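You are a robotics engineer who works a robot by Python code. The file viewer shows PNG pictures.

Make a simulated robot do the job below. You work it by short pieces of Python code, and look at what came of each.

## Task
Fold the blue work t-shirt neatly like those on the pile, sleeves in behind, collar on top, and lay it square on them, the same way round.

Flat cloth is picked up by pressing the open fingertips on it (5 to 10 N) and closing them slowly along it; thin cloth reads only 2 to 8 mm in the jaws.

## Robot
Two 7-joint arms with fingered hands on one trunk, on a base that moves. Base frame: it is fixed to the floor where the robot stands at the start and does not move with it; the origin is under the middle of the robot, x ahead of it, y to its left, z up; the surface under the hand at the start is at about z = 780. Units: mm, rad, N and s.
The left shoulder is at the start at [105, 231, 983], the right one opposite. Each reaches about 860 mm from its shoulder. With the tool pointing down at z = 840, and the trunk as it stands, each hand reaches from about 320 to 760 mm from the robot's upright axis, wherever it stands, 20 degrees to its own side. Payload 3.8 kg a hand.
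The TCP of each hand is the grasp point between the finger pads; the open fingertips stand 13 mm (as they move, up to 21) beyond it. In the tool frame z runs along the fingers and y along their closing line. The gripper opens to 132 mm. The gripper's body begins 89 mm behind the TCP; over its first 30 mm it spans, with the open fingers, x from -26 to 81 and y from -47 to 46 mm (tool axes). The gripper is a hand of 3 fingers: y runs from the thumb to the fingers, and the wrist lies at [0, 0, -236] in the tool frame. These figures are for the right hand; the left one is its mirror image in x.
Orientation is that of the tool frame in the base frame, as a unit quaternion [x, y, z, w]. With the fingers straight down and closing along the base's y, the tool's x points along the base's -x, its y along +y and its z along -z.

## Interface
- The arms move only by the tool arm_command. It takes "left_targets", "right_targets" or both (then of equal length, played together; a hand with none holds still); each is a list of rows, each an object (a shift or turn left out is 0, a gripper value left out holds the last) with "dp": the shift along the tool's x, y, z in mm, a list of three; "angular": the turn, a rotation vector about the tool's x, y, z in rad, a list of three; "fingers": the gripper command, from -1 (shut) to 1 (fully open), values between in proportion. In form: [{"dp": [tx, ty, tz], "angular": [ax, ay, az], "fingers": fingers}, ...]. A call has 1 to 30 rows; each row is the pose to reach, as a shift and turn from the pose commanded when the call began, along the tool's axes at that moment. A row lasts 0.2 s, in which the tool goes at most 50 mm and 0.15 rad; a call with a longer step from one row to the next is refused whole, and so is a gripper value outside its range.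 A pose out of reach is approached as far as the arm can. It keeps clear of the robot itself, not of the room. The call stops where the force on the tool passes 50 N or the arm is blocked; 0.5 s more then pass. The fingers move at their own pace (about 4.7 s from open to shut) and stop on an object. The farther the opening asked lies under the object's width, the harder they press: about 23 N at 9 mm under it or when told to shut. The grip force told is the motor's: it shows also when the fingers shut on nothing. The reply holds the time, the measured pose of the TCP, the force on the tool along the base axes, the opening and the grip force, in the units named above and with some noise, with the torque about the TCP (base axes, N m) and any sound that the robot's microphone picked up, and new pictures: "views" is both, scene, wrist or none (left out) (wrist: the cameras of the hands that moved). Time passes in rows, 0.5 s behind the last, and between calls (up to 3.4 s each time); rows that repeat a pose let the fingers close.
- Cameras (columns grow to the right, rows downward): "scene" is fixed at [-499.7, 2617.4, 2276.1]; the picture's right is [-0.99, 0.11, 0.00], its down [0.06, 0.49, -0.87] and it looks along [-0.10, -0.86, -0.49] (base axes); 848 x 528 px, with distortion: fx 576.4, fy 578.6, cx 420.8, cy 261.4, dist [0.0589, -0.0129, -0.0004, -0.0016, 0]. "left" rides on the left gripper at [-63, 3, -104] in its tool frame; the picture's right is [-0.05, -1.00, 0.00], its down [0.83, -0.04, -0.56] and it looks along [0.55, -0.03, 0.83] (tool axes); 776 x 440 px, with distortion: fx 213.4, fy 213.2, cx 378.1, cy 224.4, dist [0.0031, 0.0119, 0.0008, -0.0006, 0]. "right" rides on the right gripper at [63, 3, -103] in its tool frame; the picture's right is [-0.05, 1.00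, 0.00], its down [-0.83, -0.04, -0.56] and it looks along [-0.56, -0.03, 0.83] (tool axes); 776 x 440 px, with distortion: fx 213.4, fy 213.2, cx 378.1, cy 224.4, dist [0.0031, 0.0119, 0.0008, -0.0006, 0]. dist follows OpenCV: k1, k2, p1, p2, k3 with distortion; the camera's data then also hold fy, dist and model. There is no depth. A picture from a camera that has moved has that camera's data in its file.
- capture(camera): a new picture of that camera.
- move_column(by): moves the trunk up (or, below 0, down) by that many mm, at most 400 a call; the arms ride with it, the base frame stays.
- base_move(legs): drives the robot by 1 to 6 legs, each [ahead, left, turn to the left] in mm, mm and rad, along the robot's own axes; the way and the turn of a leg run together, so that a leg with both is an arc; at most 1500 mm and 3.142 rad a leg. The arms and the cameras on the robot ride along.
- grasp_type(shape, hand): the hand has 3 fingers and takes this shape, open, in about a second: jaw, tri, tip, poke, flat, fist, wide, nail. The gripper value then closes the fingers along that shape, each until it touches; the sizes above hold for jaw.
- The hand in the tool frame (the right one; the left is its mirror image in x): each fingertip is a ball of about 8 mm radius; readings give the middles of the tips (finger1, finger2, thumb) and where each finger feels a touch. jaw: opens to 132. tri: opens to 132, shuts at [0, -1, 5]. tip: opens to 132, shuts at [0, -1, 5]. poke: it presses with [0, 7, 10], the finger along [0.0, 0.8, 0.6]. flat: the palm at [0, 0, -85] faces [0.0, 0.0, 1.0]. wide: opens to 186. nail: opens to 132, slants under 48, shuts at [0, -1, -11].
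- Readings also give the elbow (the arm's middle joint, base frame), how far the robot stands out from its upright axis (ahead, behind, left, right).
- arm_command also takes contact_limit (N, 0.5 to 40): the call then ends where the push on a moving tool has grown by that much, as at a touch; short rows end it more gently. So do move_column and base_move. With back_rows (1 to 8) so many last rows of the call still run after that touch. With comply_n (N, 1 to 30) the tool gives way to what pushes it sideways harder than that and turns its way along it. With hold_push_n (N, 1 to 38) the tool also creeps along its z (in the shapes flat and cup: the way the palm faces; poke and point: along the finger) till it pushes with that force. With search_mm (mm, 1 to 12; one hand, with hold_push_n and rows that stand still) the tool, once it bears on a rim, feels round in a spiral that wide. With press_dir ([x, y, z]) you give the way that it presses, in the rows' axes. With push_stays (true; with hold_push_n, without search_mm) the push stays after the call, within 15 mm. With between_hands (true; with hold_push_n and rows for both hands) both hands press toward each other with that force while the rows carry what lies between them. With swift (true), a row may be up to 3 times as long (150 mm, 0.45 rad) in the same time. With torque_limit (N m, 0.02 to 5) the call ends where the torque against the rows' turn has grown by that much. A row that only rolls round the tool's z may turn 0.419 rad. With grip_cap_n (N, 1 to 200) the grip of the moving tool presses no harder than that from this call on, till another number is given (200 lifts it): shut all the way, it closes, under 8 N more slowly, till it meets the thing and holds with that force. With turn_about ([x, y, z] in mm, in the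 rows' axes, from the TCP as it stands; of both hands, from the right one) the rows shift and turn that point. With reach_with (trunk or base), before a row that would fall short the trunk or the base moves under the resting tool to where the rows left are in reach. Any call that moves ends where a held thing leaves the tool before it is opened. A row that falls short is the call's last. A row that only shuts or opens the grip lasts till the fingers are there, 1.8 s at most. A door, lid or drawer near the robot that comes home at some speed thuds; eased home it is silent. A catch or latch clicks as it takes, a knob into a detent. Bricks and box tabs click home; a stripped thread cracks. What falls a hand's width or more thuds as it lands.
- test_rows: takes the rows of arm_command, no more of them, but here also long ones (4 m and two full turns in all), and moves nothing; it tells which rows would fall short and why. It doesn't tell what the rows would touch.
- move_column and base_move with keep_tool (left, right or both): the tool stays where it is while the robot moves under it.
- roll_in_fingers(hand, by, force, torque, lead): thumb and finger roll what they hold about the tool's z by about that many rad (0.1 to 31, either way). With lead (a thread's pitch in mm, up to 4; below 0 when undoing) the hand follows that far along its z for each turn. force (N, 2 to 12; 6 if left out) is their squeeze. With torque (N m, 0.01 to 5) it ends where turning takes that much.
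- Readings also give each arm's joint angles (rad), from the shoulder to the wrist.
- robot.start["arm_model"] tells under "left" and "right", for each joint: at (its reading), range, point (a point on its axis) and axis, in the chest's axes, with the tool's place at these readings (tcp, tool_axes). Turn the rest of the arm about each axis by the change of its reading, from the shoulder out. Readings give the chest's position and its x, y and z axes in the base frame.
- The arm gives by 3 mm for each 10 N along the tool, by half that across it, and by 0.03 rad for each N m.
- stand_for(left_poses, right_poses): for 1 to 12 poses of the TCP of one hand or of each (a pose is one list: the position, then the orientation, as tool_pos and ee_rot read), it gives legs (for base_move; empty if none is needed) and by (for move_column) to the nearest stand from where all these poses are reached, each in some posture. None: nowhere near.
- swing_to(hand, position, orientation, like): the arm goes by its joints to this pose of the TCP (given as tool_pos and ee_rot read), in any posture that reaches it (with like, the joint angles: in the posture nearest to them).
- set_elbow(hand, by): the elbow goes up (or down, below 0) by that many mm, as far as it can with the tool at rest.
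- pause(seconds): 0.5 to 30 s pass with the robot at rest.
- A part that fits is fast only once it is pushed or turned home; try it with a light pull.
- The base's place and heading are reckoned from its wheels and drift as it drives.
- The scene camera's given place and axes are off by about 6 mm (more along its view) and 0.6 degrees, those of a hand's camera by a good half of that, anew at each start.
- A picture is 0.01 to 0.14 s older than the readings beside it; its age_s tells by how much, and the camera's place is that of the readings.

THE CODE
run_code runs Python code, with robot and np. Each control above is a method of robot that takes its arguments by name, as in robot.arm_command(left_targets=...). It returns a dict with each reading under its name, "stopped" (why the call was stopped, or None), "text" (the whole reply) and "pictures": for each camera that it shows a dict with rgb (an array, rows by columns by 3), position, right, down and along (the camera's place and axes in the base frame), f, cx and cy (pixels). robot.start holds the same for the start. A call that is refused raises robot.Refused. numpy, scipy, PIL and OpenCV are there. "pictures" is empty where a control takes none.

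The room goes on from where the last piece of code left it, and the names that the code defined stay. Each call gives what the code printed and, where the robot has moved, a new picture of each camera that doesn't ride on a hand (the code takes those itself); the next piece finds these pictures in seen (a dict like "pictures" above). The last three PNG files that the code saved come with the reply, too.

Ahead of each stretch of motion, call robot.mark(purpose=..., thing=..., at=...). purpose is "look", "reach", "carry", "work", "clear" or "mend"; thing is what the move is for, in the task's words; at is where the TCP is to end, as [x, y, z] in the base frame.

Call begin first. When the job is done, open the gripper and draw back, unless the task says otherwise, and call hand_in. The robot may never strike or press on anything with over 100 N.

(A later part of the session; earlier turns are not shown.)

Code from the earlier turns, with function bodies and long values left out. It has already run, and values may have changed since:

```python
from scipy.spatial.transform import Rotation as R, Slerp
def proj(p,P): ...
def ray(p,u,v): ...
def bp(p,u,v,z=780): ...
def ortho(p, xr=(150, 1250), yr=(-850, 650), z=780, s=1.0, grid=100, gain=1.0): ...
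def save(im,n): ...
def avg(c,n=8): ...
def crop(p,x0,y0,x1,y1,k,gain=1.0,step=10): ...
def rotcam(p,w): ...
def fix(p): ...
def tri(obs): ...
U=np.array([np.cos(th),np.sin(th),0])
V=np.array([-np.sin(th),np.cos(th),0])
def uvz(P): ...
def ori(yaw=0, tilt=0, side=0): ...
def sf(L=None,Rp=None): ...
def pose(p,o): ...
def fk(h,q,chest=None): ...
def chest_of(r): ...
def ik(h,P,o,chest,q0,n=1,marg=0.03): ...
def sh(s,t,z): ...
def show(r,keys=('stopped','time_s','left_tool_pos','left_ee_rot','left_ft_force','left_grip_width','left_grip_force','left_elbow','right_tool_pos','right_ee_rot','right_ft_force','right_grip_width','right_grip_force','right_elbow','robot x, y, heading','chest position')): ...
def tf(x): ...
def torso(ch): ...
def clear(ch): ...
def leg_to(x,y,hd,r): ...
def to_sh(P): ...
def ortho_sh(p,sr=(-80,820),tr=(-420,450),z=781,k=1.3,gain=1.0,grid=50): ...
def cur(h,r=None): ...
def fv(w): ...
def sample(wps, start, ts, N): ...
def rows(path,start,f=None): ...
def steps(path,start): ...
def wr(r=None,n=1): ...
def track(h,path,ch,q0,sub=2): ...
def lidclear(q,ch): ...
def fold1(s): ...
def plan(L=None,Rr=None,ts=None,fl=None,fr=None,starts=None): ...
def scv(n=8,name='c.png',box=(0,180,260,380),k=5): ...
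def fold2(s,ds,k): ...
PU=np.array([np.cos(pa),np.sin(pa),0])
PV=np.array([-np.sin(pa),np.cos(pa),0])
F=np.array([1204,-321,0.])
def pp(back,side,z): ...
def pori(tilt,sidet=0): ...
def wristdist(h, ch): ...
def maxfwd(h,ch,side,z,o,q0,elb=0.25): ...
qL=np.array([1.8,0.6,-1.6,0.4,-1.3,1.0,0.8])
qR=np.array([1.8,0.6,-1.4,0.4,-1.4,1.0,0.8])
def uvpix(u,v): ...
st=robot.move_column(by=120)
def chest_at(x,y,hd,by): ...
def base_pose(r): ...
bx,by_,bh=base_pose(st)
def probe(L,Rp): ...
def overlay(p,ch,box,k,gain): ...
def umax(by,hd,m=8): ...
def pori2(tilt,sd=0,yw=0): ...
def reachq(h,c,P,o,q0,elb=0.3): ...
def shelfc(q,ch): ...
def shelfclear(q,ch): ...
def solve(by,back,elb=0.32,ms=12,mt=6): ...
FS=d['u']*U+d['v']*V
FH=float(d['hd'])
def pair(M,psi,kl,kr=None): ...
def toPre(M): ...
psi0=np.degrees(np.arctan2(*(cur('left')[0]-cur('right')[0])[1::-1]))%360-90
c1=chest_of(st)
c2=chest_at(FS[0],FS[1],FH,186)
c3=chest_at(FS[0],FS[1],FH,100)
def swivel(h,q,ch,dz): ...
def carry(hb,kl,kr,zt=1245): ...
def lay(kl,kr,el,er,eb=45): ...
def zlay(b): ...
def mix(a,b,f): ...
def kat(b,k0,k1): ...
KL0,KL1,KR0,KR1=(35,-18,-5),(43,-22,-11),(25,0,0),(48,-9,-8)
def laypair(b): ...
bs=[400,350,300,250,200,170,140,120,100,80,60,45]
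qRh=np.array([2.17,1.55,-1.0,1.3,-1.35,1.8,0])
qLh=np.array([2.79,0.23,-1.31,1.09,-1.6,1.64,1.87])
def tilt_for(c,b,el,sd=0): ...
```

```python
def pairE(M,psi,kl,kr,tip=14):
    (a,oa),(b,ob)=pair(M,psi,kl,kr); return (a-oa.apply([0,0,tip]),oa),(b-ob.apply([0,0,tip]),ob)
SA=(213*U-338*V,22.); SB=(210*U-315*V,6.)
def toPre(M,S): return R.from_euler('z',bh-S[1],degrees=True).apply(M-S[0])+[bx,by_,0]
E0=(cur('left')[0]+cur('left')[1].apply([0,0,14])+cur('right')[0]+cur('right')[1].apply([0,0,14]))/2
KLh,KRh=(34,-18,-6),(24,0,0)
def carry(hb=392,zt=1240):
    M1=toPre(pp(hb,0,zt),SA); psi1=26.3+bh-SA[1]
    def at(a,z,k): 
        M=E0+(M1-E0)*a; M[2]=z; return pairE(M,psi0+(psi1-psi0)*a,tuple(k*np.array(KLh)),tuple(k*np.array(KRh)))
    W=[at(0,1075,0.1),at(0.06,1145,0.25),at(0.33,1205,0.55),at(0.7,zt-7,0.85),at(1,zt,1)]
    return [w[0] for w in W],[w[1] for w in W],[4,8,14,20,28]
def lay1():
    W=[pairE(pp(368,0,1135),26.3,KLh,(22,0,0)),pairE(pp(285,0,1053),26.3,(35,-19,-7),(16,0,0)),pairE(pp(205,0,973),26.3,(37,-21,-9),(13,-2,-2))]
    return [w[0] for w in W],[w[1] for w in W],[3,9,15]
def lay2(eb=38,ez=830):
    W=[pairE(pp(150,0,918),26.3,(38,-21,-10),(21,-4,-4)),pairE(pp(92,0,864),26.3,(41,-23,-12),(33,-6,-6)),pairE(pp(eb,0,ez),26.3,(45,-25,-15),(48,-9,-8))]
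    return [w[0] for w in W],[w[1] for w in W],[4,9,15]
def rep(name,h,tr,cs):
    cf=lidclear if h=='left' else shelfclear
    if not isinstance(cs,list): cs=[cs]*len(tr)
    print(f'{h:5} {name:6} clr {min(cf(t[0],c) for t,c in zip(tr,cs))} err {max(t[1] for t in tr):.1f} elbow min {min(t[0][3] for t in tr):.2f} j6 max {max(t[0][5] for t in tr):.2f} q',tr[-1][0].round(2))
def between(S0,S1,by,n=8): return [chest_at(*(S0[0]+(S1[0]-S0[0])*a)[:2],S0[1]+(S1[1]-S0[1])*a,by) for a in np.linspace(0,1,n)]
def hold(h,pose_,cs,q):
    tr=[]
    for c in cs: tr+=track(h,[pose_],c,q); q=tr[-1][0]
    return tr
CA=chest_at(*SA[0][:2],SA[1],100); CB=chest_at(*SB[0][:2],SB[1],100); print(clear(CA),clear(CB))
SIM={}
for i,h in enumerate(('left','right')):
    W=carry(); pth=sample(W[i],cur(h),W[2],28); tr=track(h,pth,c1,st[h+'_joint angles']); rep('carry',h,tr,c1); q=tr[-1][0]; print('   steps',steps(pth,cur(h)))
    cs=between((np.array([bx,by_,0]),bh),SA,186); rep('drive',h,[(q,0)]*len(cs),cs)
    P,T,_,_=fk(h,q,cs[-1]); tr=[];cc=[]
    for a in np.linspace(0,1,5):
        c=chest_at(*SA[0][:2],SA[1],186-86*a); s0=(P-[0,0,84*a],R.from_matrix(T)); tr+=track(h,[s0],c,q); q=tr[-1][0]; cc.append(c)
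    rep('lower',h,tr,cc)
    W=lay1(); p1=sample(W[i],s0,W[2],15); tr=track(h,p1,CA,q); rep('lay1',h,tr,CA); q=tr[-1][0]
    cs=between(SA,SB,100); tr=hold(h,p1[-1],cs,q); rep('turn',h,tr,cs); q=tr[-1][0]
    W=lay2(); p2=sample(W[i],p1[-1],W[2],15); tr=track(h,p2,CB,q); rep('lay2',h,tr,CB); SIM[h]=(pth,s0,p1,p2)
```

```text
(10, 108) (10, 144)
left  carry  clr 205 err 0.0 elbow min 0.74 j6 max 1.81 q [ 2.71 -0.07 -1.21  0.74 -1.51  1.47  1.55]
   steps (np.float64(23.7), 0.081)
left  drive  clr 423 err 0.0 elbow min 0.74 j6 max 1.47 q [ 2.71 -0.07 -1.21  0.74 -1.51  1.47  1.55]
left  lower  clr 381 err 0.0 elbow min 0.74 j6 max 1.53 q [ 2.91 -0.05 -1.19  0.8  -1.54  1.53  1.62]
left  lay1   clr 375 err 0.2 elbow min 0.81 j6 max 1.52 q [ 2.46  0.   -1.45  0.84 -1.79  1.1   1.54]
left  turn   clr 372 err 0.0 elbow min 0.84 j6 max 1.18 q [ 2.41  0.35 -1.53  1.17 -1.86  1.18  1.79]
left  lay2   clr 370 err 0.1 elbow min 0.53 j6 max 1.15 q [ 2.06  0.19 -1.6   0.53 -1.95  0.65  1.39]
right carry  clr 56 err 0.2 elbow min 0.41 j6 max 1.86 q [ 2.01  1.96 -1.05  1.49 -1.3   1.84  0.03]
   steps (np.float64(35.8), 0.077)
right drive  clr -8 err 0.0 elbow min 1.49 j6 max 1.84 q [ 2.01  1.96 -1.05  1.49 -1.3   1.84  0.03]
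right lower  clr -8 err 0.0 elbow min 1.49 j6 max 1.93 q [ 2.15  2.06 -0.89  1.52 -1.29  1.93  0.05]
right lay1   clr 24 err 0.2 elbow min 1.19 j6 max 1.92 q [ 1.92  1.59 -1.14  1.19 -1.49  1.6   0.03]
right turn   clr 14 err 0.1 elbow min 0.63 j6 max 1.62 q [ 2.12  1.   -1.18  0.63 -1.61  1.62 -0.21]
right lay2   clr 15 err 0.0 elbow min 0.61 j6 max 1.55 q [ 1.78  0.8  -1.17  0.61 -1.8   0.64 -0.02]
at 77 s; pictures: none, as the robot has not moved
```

```python
st=robot.move_column(by=-86,keep_tool='both'); show(st); print(st['chest axes'],st['trunk travel left (down, up)'],base_pose(st))
bx,by_,bh=base_pose(st); c1=chest_of(st)
BY=float(np.interp(c1[0][2],[966.3,1059.5,1151],[0,100,186])); print('BY',BY)
E0=(cur('left')[0]+cur('left')[1].apply([0,0,14])+cur('right')[0]+cur('right')[1].apply([0,0,14]))/2
KLh,KRh=(34,-18,-6),(26,0,0)
def carry(hb=395,zt=1163):
    M1=toPre(pp(hb,0,zt),SA); psi1=26.3+bh-SA[1]
    def at(a,z,k): 
        M=E0+(M1-E0)*a; M[2]=z; return pairE(M,psi0+(psi1-psi0)*a,tuple(k*np.array(KLh)),tuple(k*np.array(KRh)))
    W=[at(0.01,1070,0.15),at(0.1,1135,0.4),at(0.38,1158,0.7),at(0.72,zt,0.9),at(1,zt,1)]
    return [w[0] for w in W],[w[1] for w in W],[4,9,15,21,28]
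CA=chest_at(*SA[0][:2],SA[1],BY); CB=chest_at(*SB[0][:2],SB[1],BY); print(clear(CA),clear(CB))
for i,h in enumerate(('left','right')):
    W=carry(); pth=sample(W[i],cur(h),W[2],28); tr=track(h,pth,c1,st[h+'_joint angles']); rep('carry',h,tr,c1); q=tr[-1][0]; print('   steps',steps(pth,cur(h)))
    cs=between((np.array([bx,by_,0]),bh),SA,BY); rep('drive',h,[(q,0)]*len(cs),cs)
    P,T,_,_=fk(h,q,cs[-1]); s0=(P,R.from_matrix(T))
    W=lay1(); p1=sample(W[i],s0,W[2],15); tr=track(h,p1,CA,q); rep('lay1',h,tr,CA); q=tr[-1][0]
    cs=between(SA,SB,BY); tr=hold(h,p1[-1],cs,q); rep('turn',h,tr,cs); q=tr[-1][0]
    W=lay2(); p2=sample(W[i],p1[-1],W[2],15); tr=track(h,p2,CB,q); rep('lay2',h,tr,CB); SIM[h]=(pth,s0,p1,p2)
kw=plan(*carry()); print(robot.test_rows(**kw)['text'])
```

```text
stopped: None; time_s: 79.2; left_tool_pos: [663.1, 60.3, 1018.5]; left_ee_rot: [0.997, 0.083, 0.001, 0.007]; left_ft_force: [0.3, 0.1, -0.4]; left_grip_width: 10.5; left_grip_force: 22.3; left_elbow: [444.0, 258.9, 1196.1]; right_tool_pos: [858.1, 92.6, 1015.1]; right_ee_rot: [0.997, 0.083, 0.001, 0.006]; right_ft_force: [-0.1, -0.2, -0.6]; right_grip_width: 13.4; right_grip_force: 23.3; right_elbow: [745.0, -168.0, 1164.9]; robot x, y, heading: [286.1, -198.6, 0.582]; chest position: [322.0, -173.4, 1060.1]
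[[0.7376, 0.4834, -0.4715], [-0.5481, 0.8364, 0.0], [0.3943, 0.2584, 0.8819]] [-361.0, 121.0] (np.float64(284.51265595741603), np.float64(-197.9657738758253), np.float64(33.237164739702976))
BY 100.56393442622942
(10, 108) (10, 144)
left  carry  clr 162 err 0.0 elbow min 0.78 j6 max 1.97 q [ 2.92 -0.06 -1.18  0.78 -1.55  1.55  1.61]
   steps (np.float64(20.8), 0.068)
left  drive  clr 348 err 0.0 elbow min 0.78 j6 max 1.55 q [ 2.92 -0.06 -1.18  0.78 -1.55  1.55  1.61]
left  lay1   clr 375 err 0.0 elbow min 0.80 j6 max 1.53 q [ 2.45  0.   -1.44  0.84 -1.8   1.1   1.54]
left  turn   clr 372 err 0.0 elbow min 0.84 j6 max 1.19 q [ 2.4   0.35 -1.52  1.17 -1.87  1.19  1.79]
left  lay2   clr 370 err 0.1 elbow min 0.53 j6 max 1.16 q [ 2.05  0.18 -1.59  0.53 -1.96  0.65  1.38]
right carry  clr 84 err 0.0 elbow min 0.62 j6 max 1.95 q [ 2.28  2.07 -0.98  1.54 -1.31  1.93  0.05]
   steps (np.float64(31.5), 0.067)
right drive  clr 22 err 0.0 elbow min 1.54 j6 max 1.93 q [ 2.28  2.07 -0.98  1.54 -1.31  1.93  0.05]
right lay1   clr 24 err 0.0 elbow min 1.19 j6 max 1.93 q [ 2.    1.6  -1.27  1.19 -1.45  1.57  0.03]
right turn   clr 14 err 0.1 elbow min 0.63 j6 max 1.59 q [ 2.14  1.01 -1.29  0.63 -1.52  1.59 -0.21]
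right lay2   clr 15 err 0.0 elbow min 0.60 j6 max 1.52 q [ 1.81  0.81 -1.27  0.6  -1.72  0.61 -0.02]
left max step (np.float64(20.8), 0.068) clearance 162 ik err 0.0
right max step (np.float64(31.5), 0.067) clearance 84 ik err 0.0
every row is in reach
left fingertips at the last pose, as now bent (base frame): [[777.0, -264.0, 1161.0], [789.0, -283.0, 1169.0], [794.0, -262.0, 1177.0]]
right fingertips at the last pose, as now bent (base frame): [[911.0, -441.0, 1165.0], [897.0, -422.0, 1165.0], [921.0, -419.0, 1176.0]]
at 79 s; pictures: scene
```

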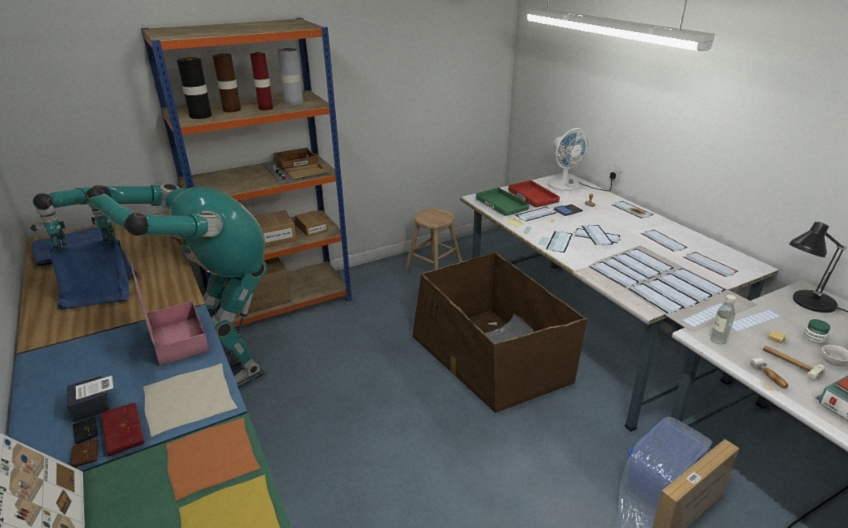

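```python
def emu(p,S):
    Rz=R.from_euler('z',bh-S[1],degrees=True); return (toPre(p[0],S),Rz*p[1])
kw={}
for h in ('left','right'):
    pth,s0,p1,p2=SIM[h]; seq=[pth[i] for i in (8,14,20,27)]+[emu(p,SA) for p in p1[2::2]]+[emu(p,SB) for p in [p1[-1]]+p2[0::2]]
    kw[h+'_targets']=rows(seq,cur(h))
print(robot.test_rows(**kw)['text'])
M1=toPre(pp(395,0,1163),SA); psi1=26.3+bh-SA[1]
def at(a,z,k): 
    M=E0+(M1-E0)*a; M[2]=z; return pairE(M,psi0+(psi1-psi0)*a,tuple(k*np.array(KLh)),tuple(k*np.array(KRh)))
W=[at(0.01,1070,0.15),at(0.08,1135,0.4),at(0.2,1160,0.6)]
kw=plan([w[0] for w in W],[w[1] for w in W],[4,9,13])
st=robot.arm_command(**kw); show(st)
ps=wr(); sc_=scv(16,box=(0,140,260,380),k=4)
```

```text
every row is in reach
left fingertips at the last pose, as now bent (base frame): [[1007.0, 151.0, 825.0], [1021.0, 135.0, 836.0], [1020.0, 155.0, 844.0]]
right fingertips at the last pose, as now bent (base frame): [[1182.0, 15.0, 827.0], [1165.0, 31.0, 824.0], [1182.0, 36.0, 844.0]]
left max step (np.float64(18.1), 0.051) clearance 162 ik err 0.0
right max step (np.float64(20.0), 0.045) clearance 126 ik err 0.0
stopped: None; time_s: 83.1; left_tool_pos: [677.5, -6.6, 1173.3]; left_ee_rot: [0.979, -0.04, 0.102, -0.172]; left_ft_force: [0.0, -0.7, -0.1]; left_grip_width: 10.1; left_grip_force: 23.3; left_elbow: [447.1, 137.0, 1301.1]; right_tool_pos: [877.9, -16.2, 1171.2]; right_ee_rot: [0.99, -0.026, 0.003, -0.136]; right_ft_force: [-0.6, -0.1, -0.6]; right_grip_width: 12.7; right_grip_force: 23.0; right_elbow: [766.1, -305.1, 1234.1]; robot x, y, heading: [286.1, -198.6, 0.582]; chest position: [322.0, -173.5, 1059.7]
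at 85 s; pictures: scene, a.png, b.png, c.png
```

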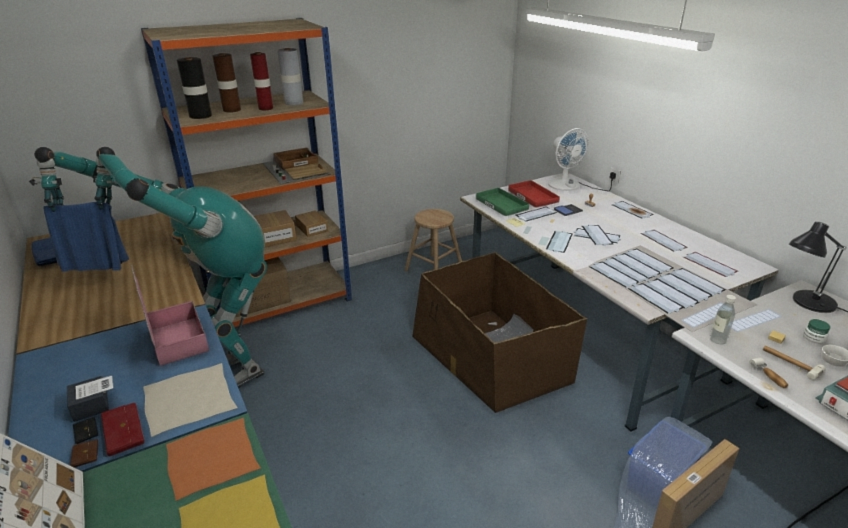

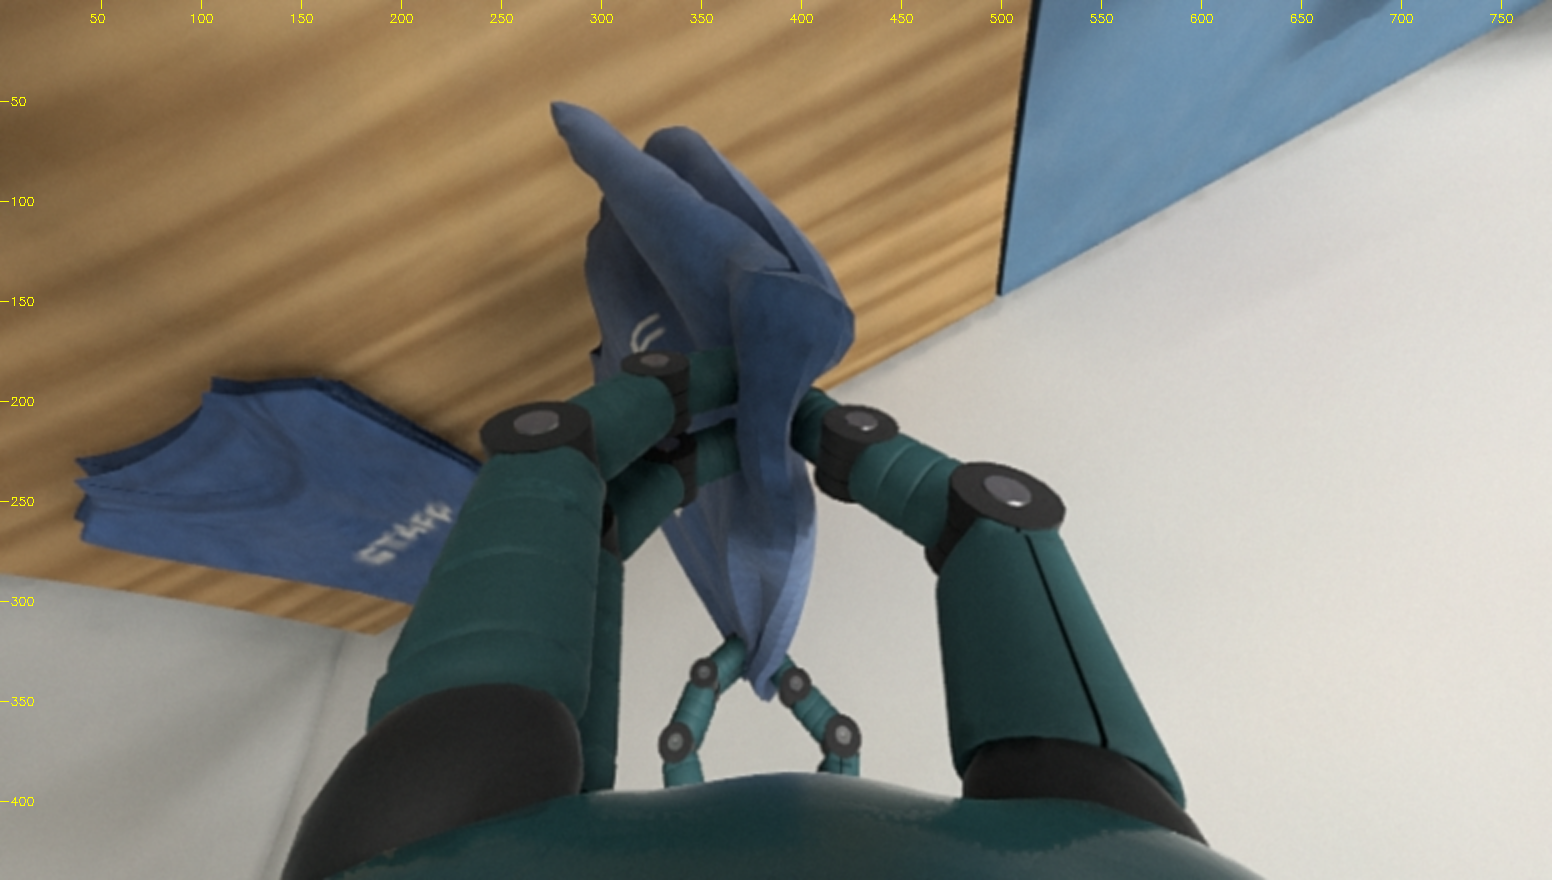

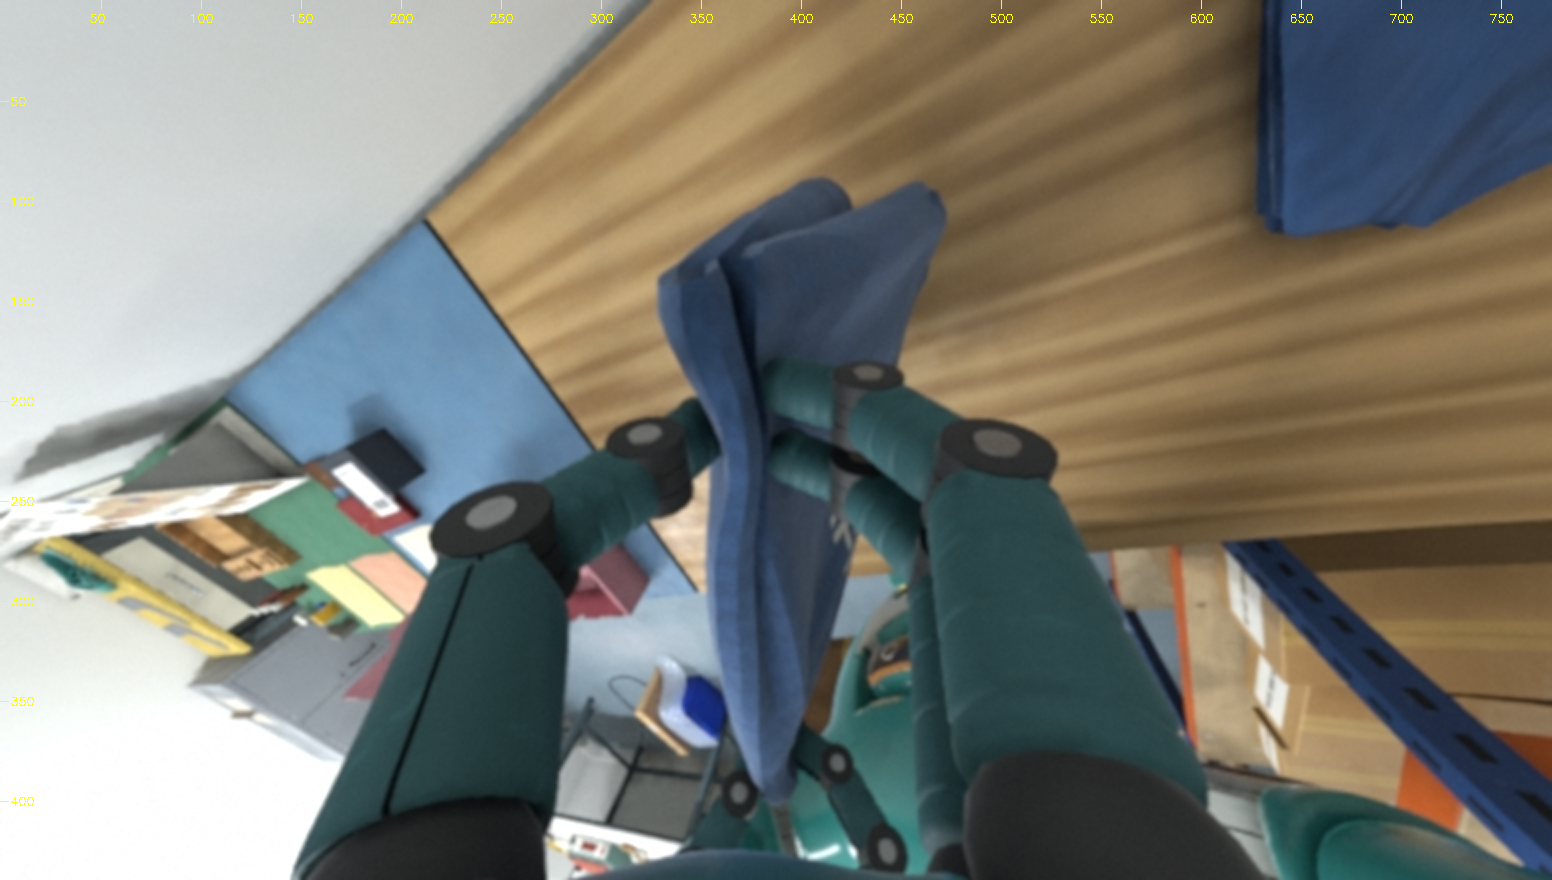

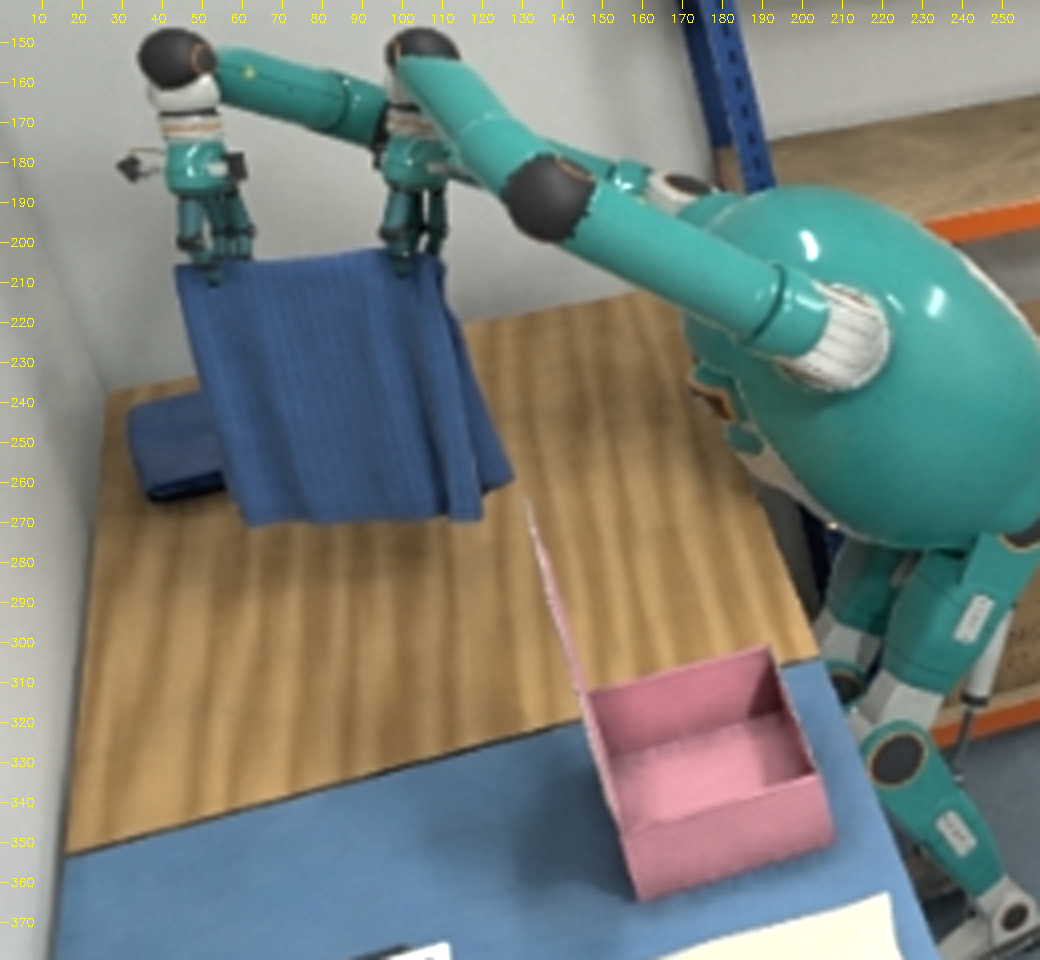

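```python
print('collar L',tri([(sc_,127.5,259.5),(ps[0],277,52)]))
print('hem L',tri([(sc_,119.5,269),(ps[0],338,64)]))
print('hem R',tri([(sc_,61.5,271),(ps[1],410,89)]))
for z in (820,840,860): print(z,bp(ps[1],462,92,z).round(),bp(ps[0],297,177,z).round(), bp(ps[0],294,125,z).round())
```

```text
collar L (array([644., -40., 873.]), [array([ 0.6, -0.1]), array([1.4, 2.5])])
hem L (array([659.,  39., 866.]), [array([ 0.2, -0. ]), array([0.3, 0.8])])
hem R (array([929.,  11., 860.]), [array([-0.3,  0. ]), array([0.3, 0.7])])
820 [916. -70. 820.] [860. -69. 820.] [752. -46. 820.]
840 [917. -69. 840.] [848. -67. 840.] [745. -46. 840.]
860 [918. -68. 860.] [836. -66. 860.] [738. -45. 860.]
at 85 s; pictures: none, as the robot has not moved
```

```python
robot.mark(purpose='carry',thing='blue work t-shirt',at=[float(x) for x in pp(45,-99,838)])
W=[at(0.3,1162,0.68),at(0.65,1163,0.88),at(0.92,1163,0.98),at(1,1163,1)]
kw=plan([w[0] for w in W],[w[1] for w in W],[3,9,15,19])
st=robot.arm_command(**kw); show(st)
q=st['right_joint angles']; print(q,st['left_joint angles'])
cl=[shelfclear(q,c) for c in between((np.array([bx,by_,0]),bh),SA,BY)]; print(cl)
ps=wr(); sc_=scv(8,box=(0,120,260,360),k=4)
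```

```text
left max step (np.float64(22.0), 0.072) clearance 310 ik err 0.2
right max step (np.float64(33.8), 0.071) clearance 85 ik err 0.2
stopped: None; time_s: 89.2; left_tool_pos: [787.3, -268.3, 1175.7]; left_ee_rot: [0.846, -0.422, 0.271, -0.179]; left_ft_force: [1.5, -1.8, -1.4]; left_grip_width: 9.8; left_grip_force: 23.2; left_elbow: [482.1, -55.9, 1258.0]; right_tool_pos: [910.4, -427.3, 1174.5]; right_ee_rot: [0.874, -0.432, 0.1, -0.2]; right_ft_force: [0.0, 0.1, -0.8]; right_grip_width: 12.5; right_grip_force: 22.6; right_elbow: [666.1, -598.2, 1160.0]; robot x, y, heading: [286.1, -198.6, 0.582]; chest position: [322.2, -173.5, 1058.9]
[2.386, 2.054, -1.061, 1.545, -1.333, 1.958, 0.061] [2.902, -0.075, -1.108, 0.759, -1.623, 1.581, 1.597]
[85, 74, 64, 54, 45, 37, 29, 23]
at 91 s; pictures: scene, a.png, b.png, c.png
```

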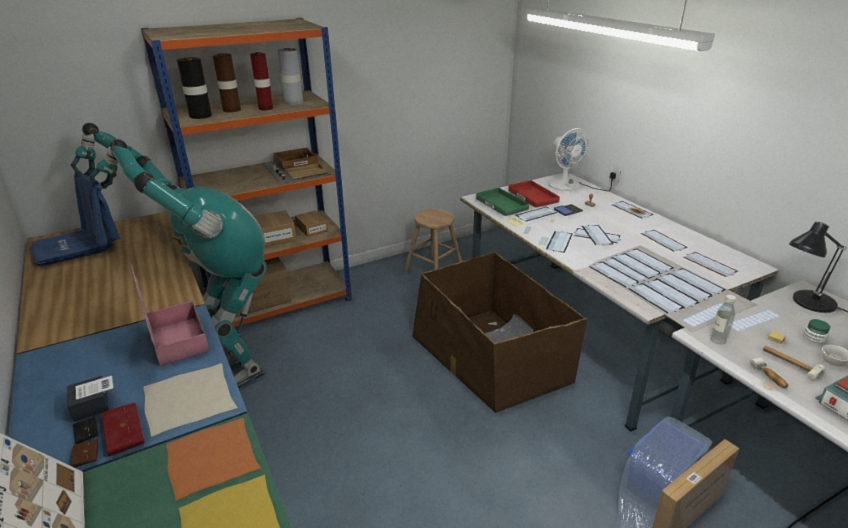

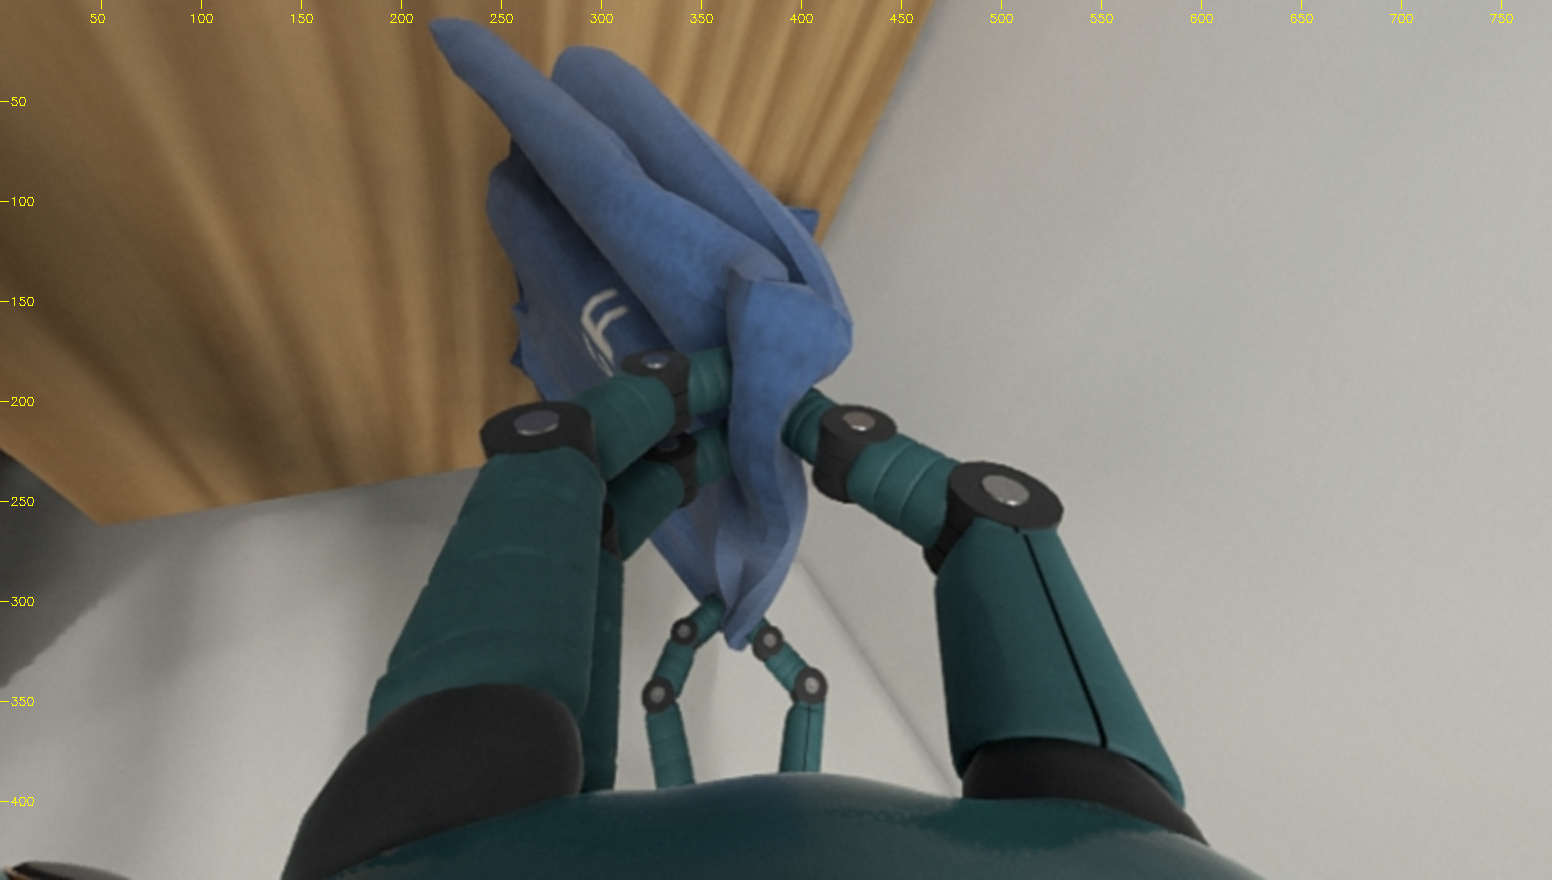

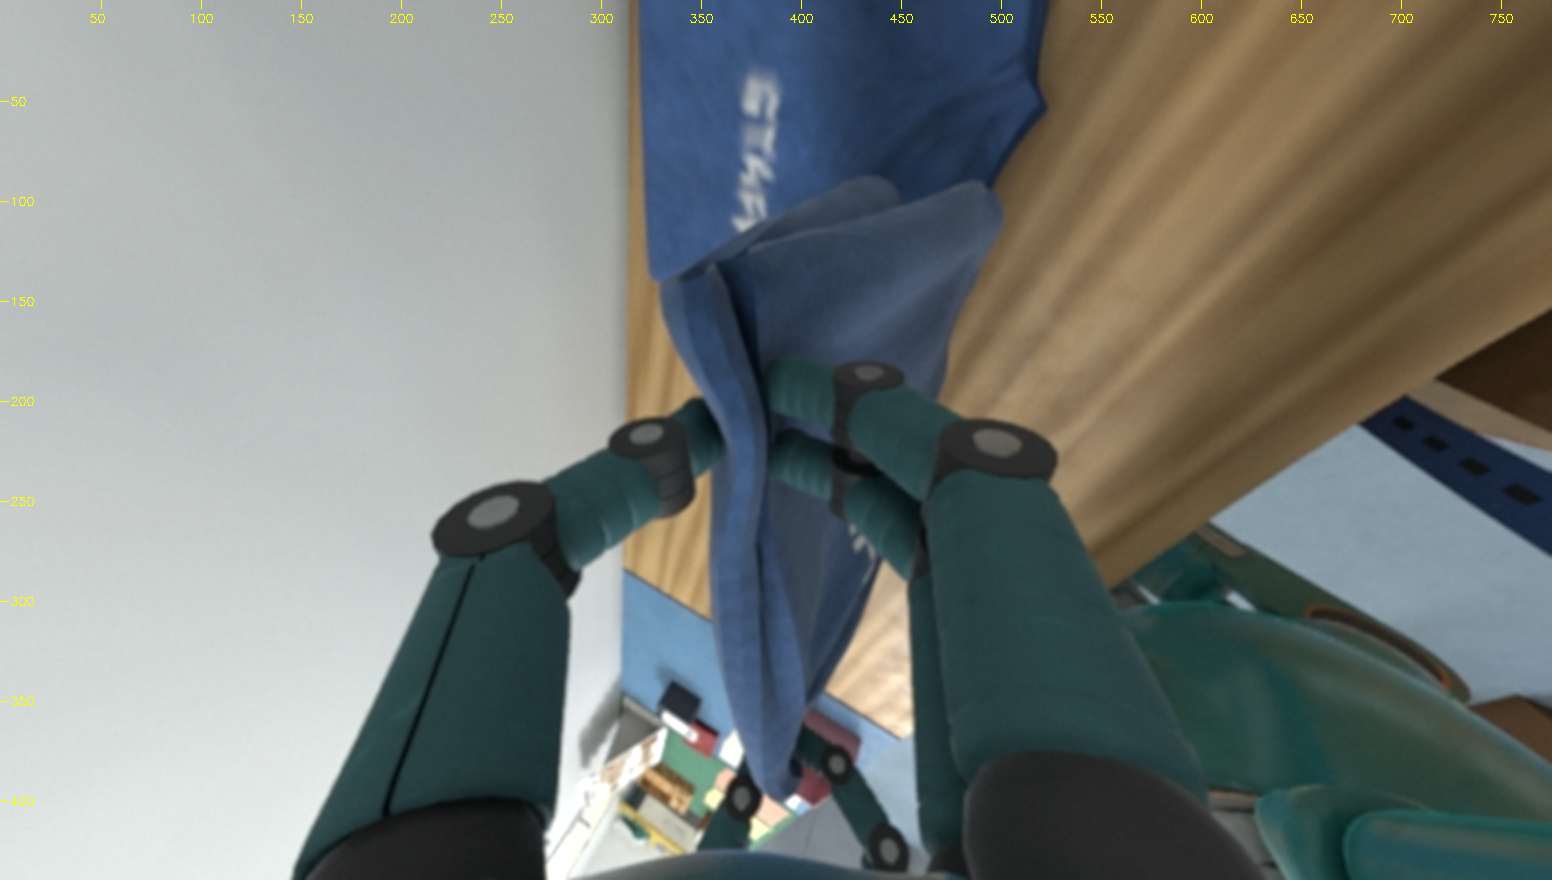

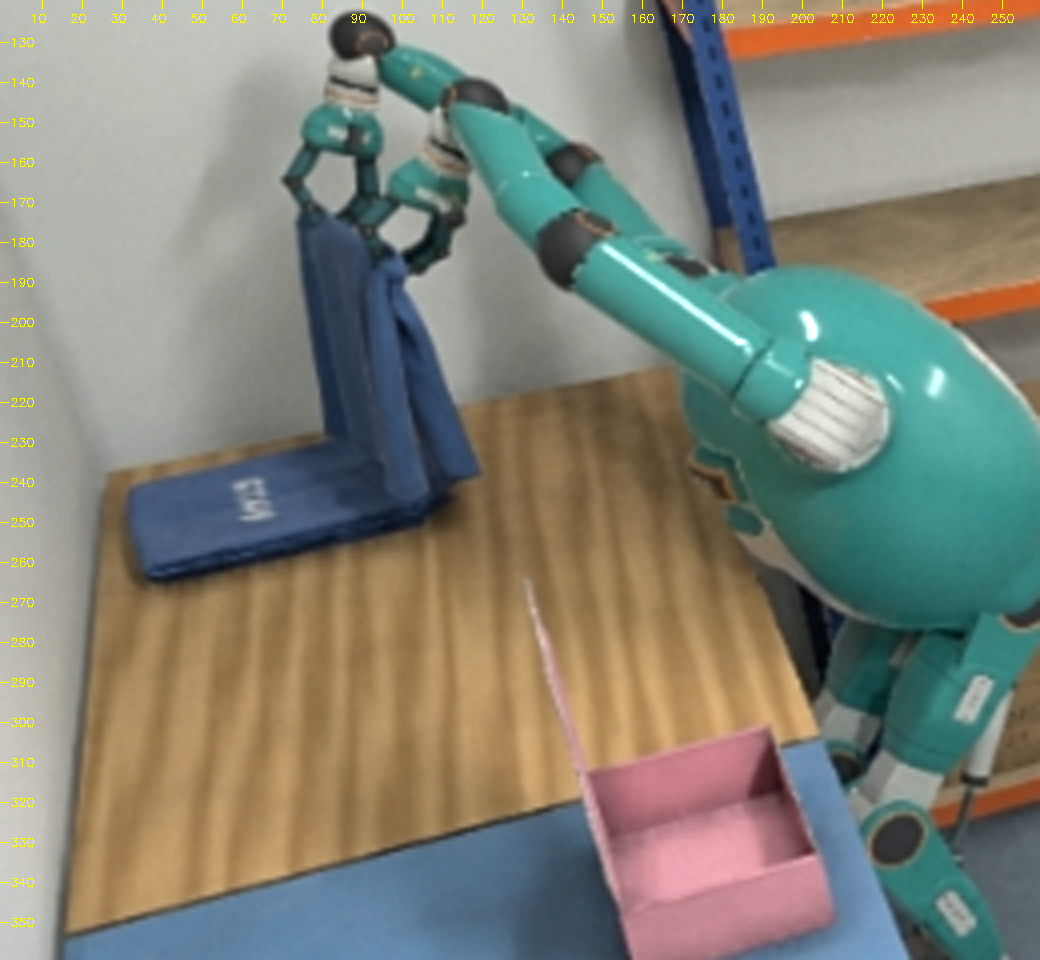

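```python
print(st['time_s'], base_pose(st))
robot.mark(purpose='carry',thing='blue work t-shirt',at=[float(x) for x in pp(45,-99,838)])
lg=leg_to(SA[0][0],SA[0][1],SA[1],st); print(lg)
st=robot.base_move(legs=[lg]); show(st); print(st['text'][-260:])
b_=base_pose(st); print(b_,uvz(np.array([b_[0],b_[1],0])),clear(chest_of(st)),shelfclear(st['right_joint angles'],chest_of(st)))
def to_pp(P): d=np.asarray(P,float)-F; return np.array([-d@PU,d@PV,P[2]]).round(0)
for h in ('left','right'): p,o=cur(h); print(h,to_pp(p+o.apply([0,0,14])))
ps=wr(n=3); sc_=scv(12,box=(10,120,210,290),k=6)
```

```text
89.2 (np.float64(284.56889694020697), np.float64(-198.1599803767008), np.float64(33.237164739702976))
[10.471180868322119, -53.78095037452266, -0.1961255232968285]
stopped: None; time_s: 92.2; left_tool_pos: [799.0, -407.5, 1175.8]; left_ee_rot: [0.802, -0.502, 0.287, -0.152]; left_ft_force: [1.0, -2.2, -1.6]; left_grip_width: 9.8; left_grip_force: 23.0; left_elbow: [540.0, -140.2, 1258.1]; right_tool_pos: [889.9, -587.0, 1174.3]; right_ee_rot: [0.828, -0.513, 0.119, -0.19]; right_ft_force: [0.0, 0.1, -0.8]; right_grip_width: 12.3; right_grip_force: 22.9; right_elbow: [617.1, -708.0, 1160.2]; robot x, y, heading: [318.2, -242.9, 0.385]; chest position: [360.9, -225.6, 1059.0]
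down, up): [-360.0, 121.0]
robot x, y, heading: [318.2, -242.9, 0.385]
stands out: [440.0, 280.0, 310.0, 630.0]
chest position: [360.9, -225.6, 1059.0]
chest axes: [[0.8159, 0.3332, -0.4725], [-0.3778, 0.9259, 0.0006], [0.4377, 0.1781, 0.8813]]
stops so far: 1
(np.float64(319.2430739123422), np.float64(-242.5975015400336), np.float64(22.19719955441077)) [ 213. -340.    0.] (10, 107) 24
left [ 394.   98. 1165.]
right [ 393.  -99. 1162.]
at 94 s; pictures: scene, a.png, b.png, c.png
```

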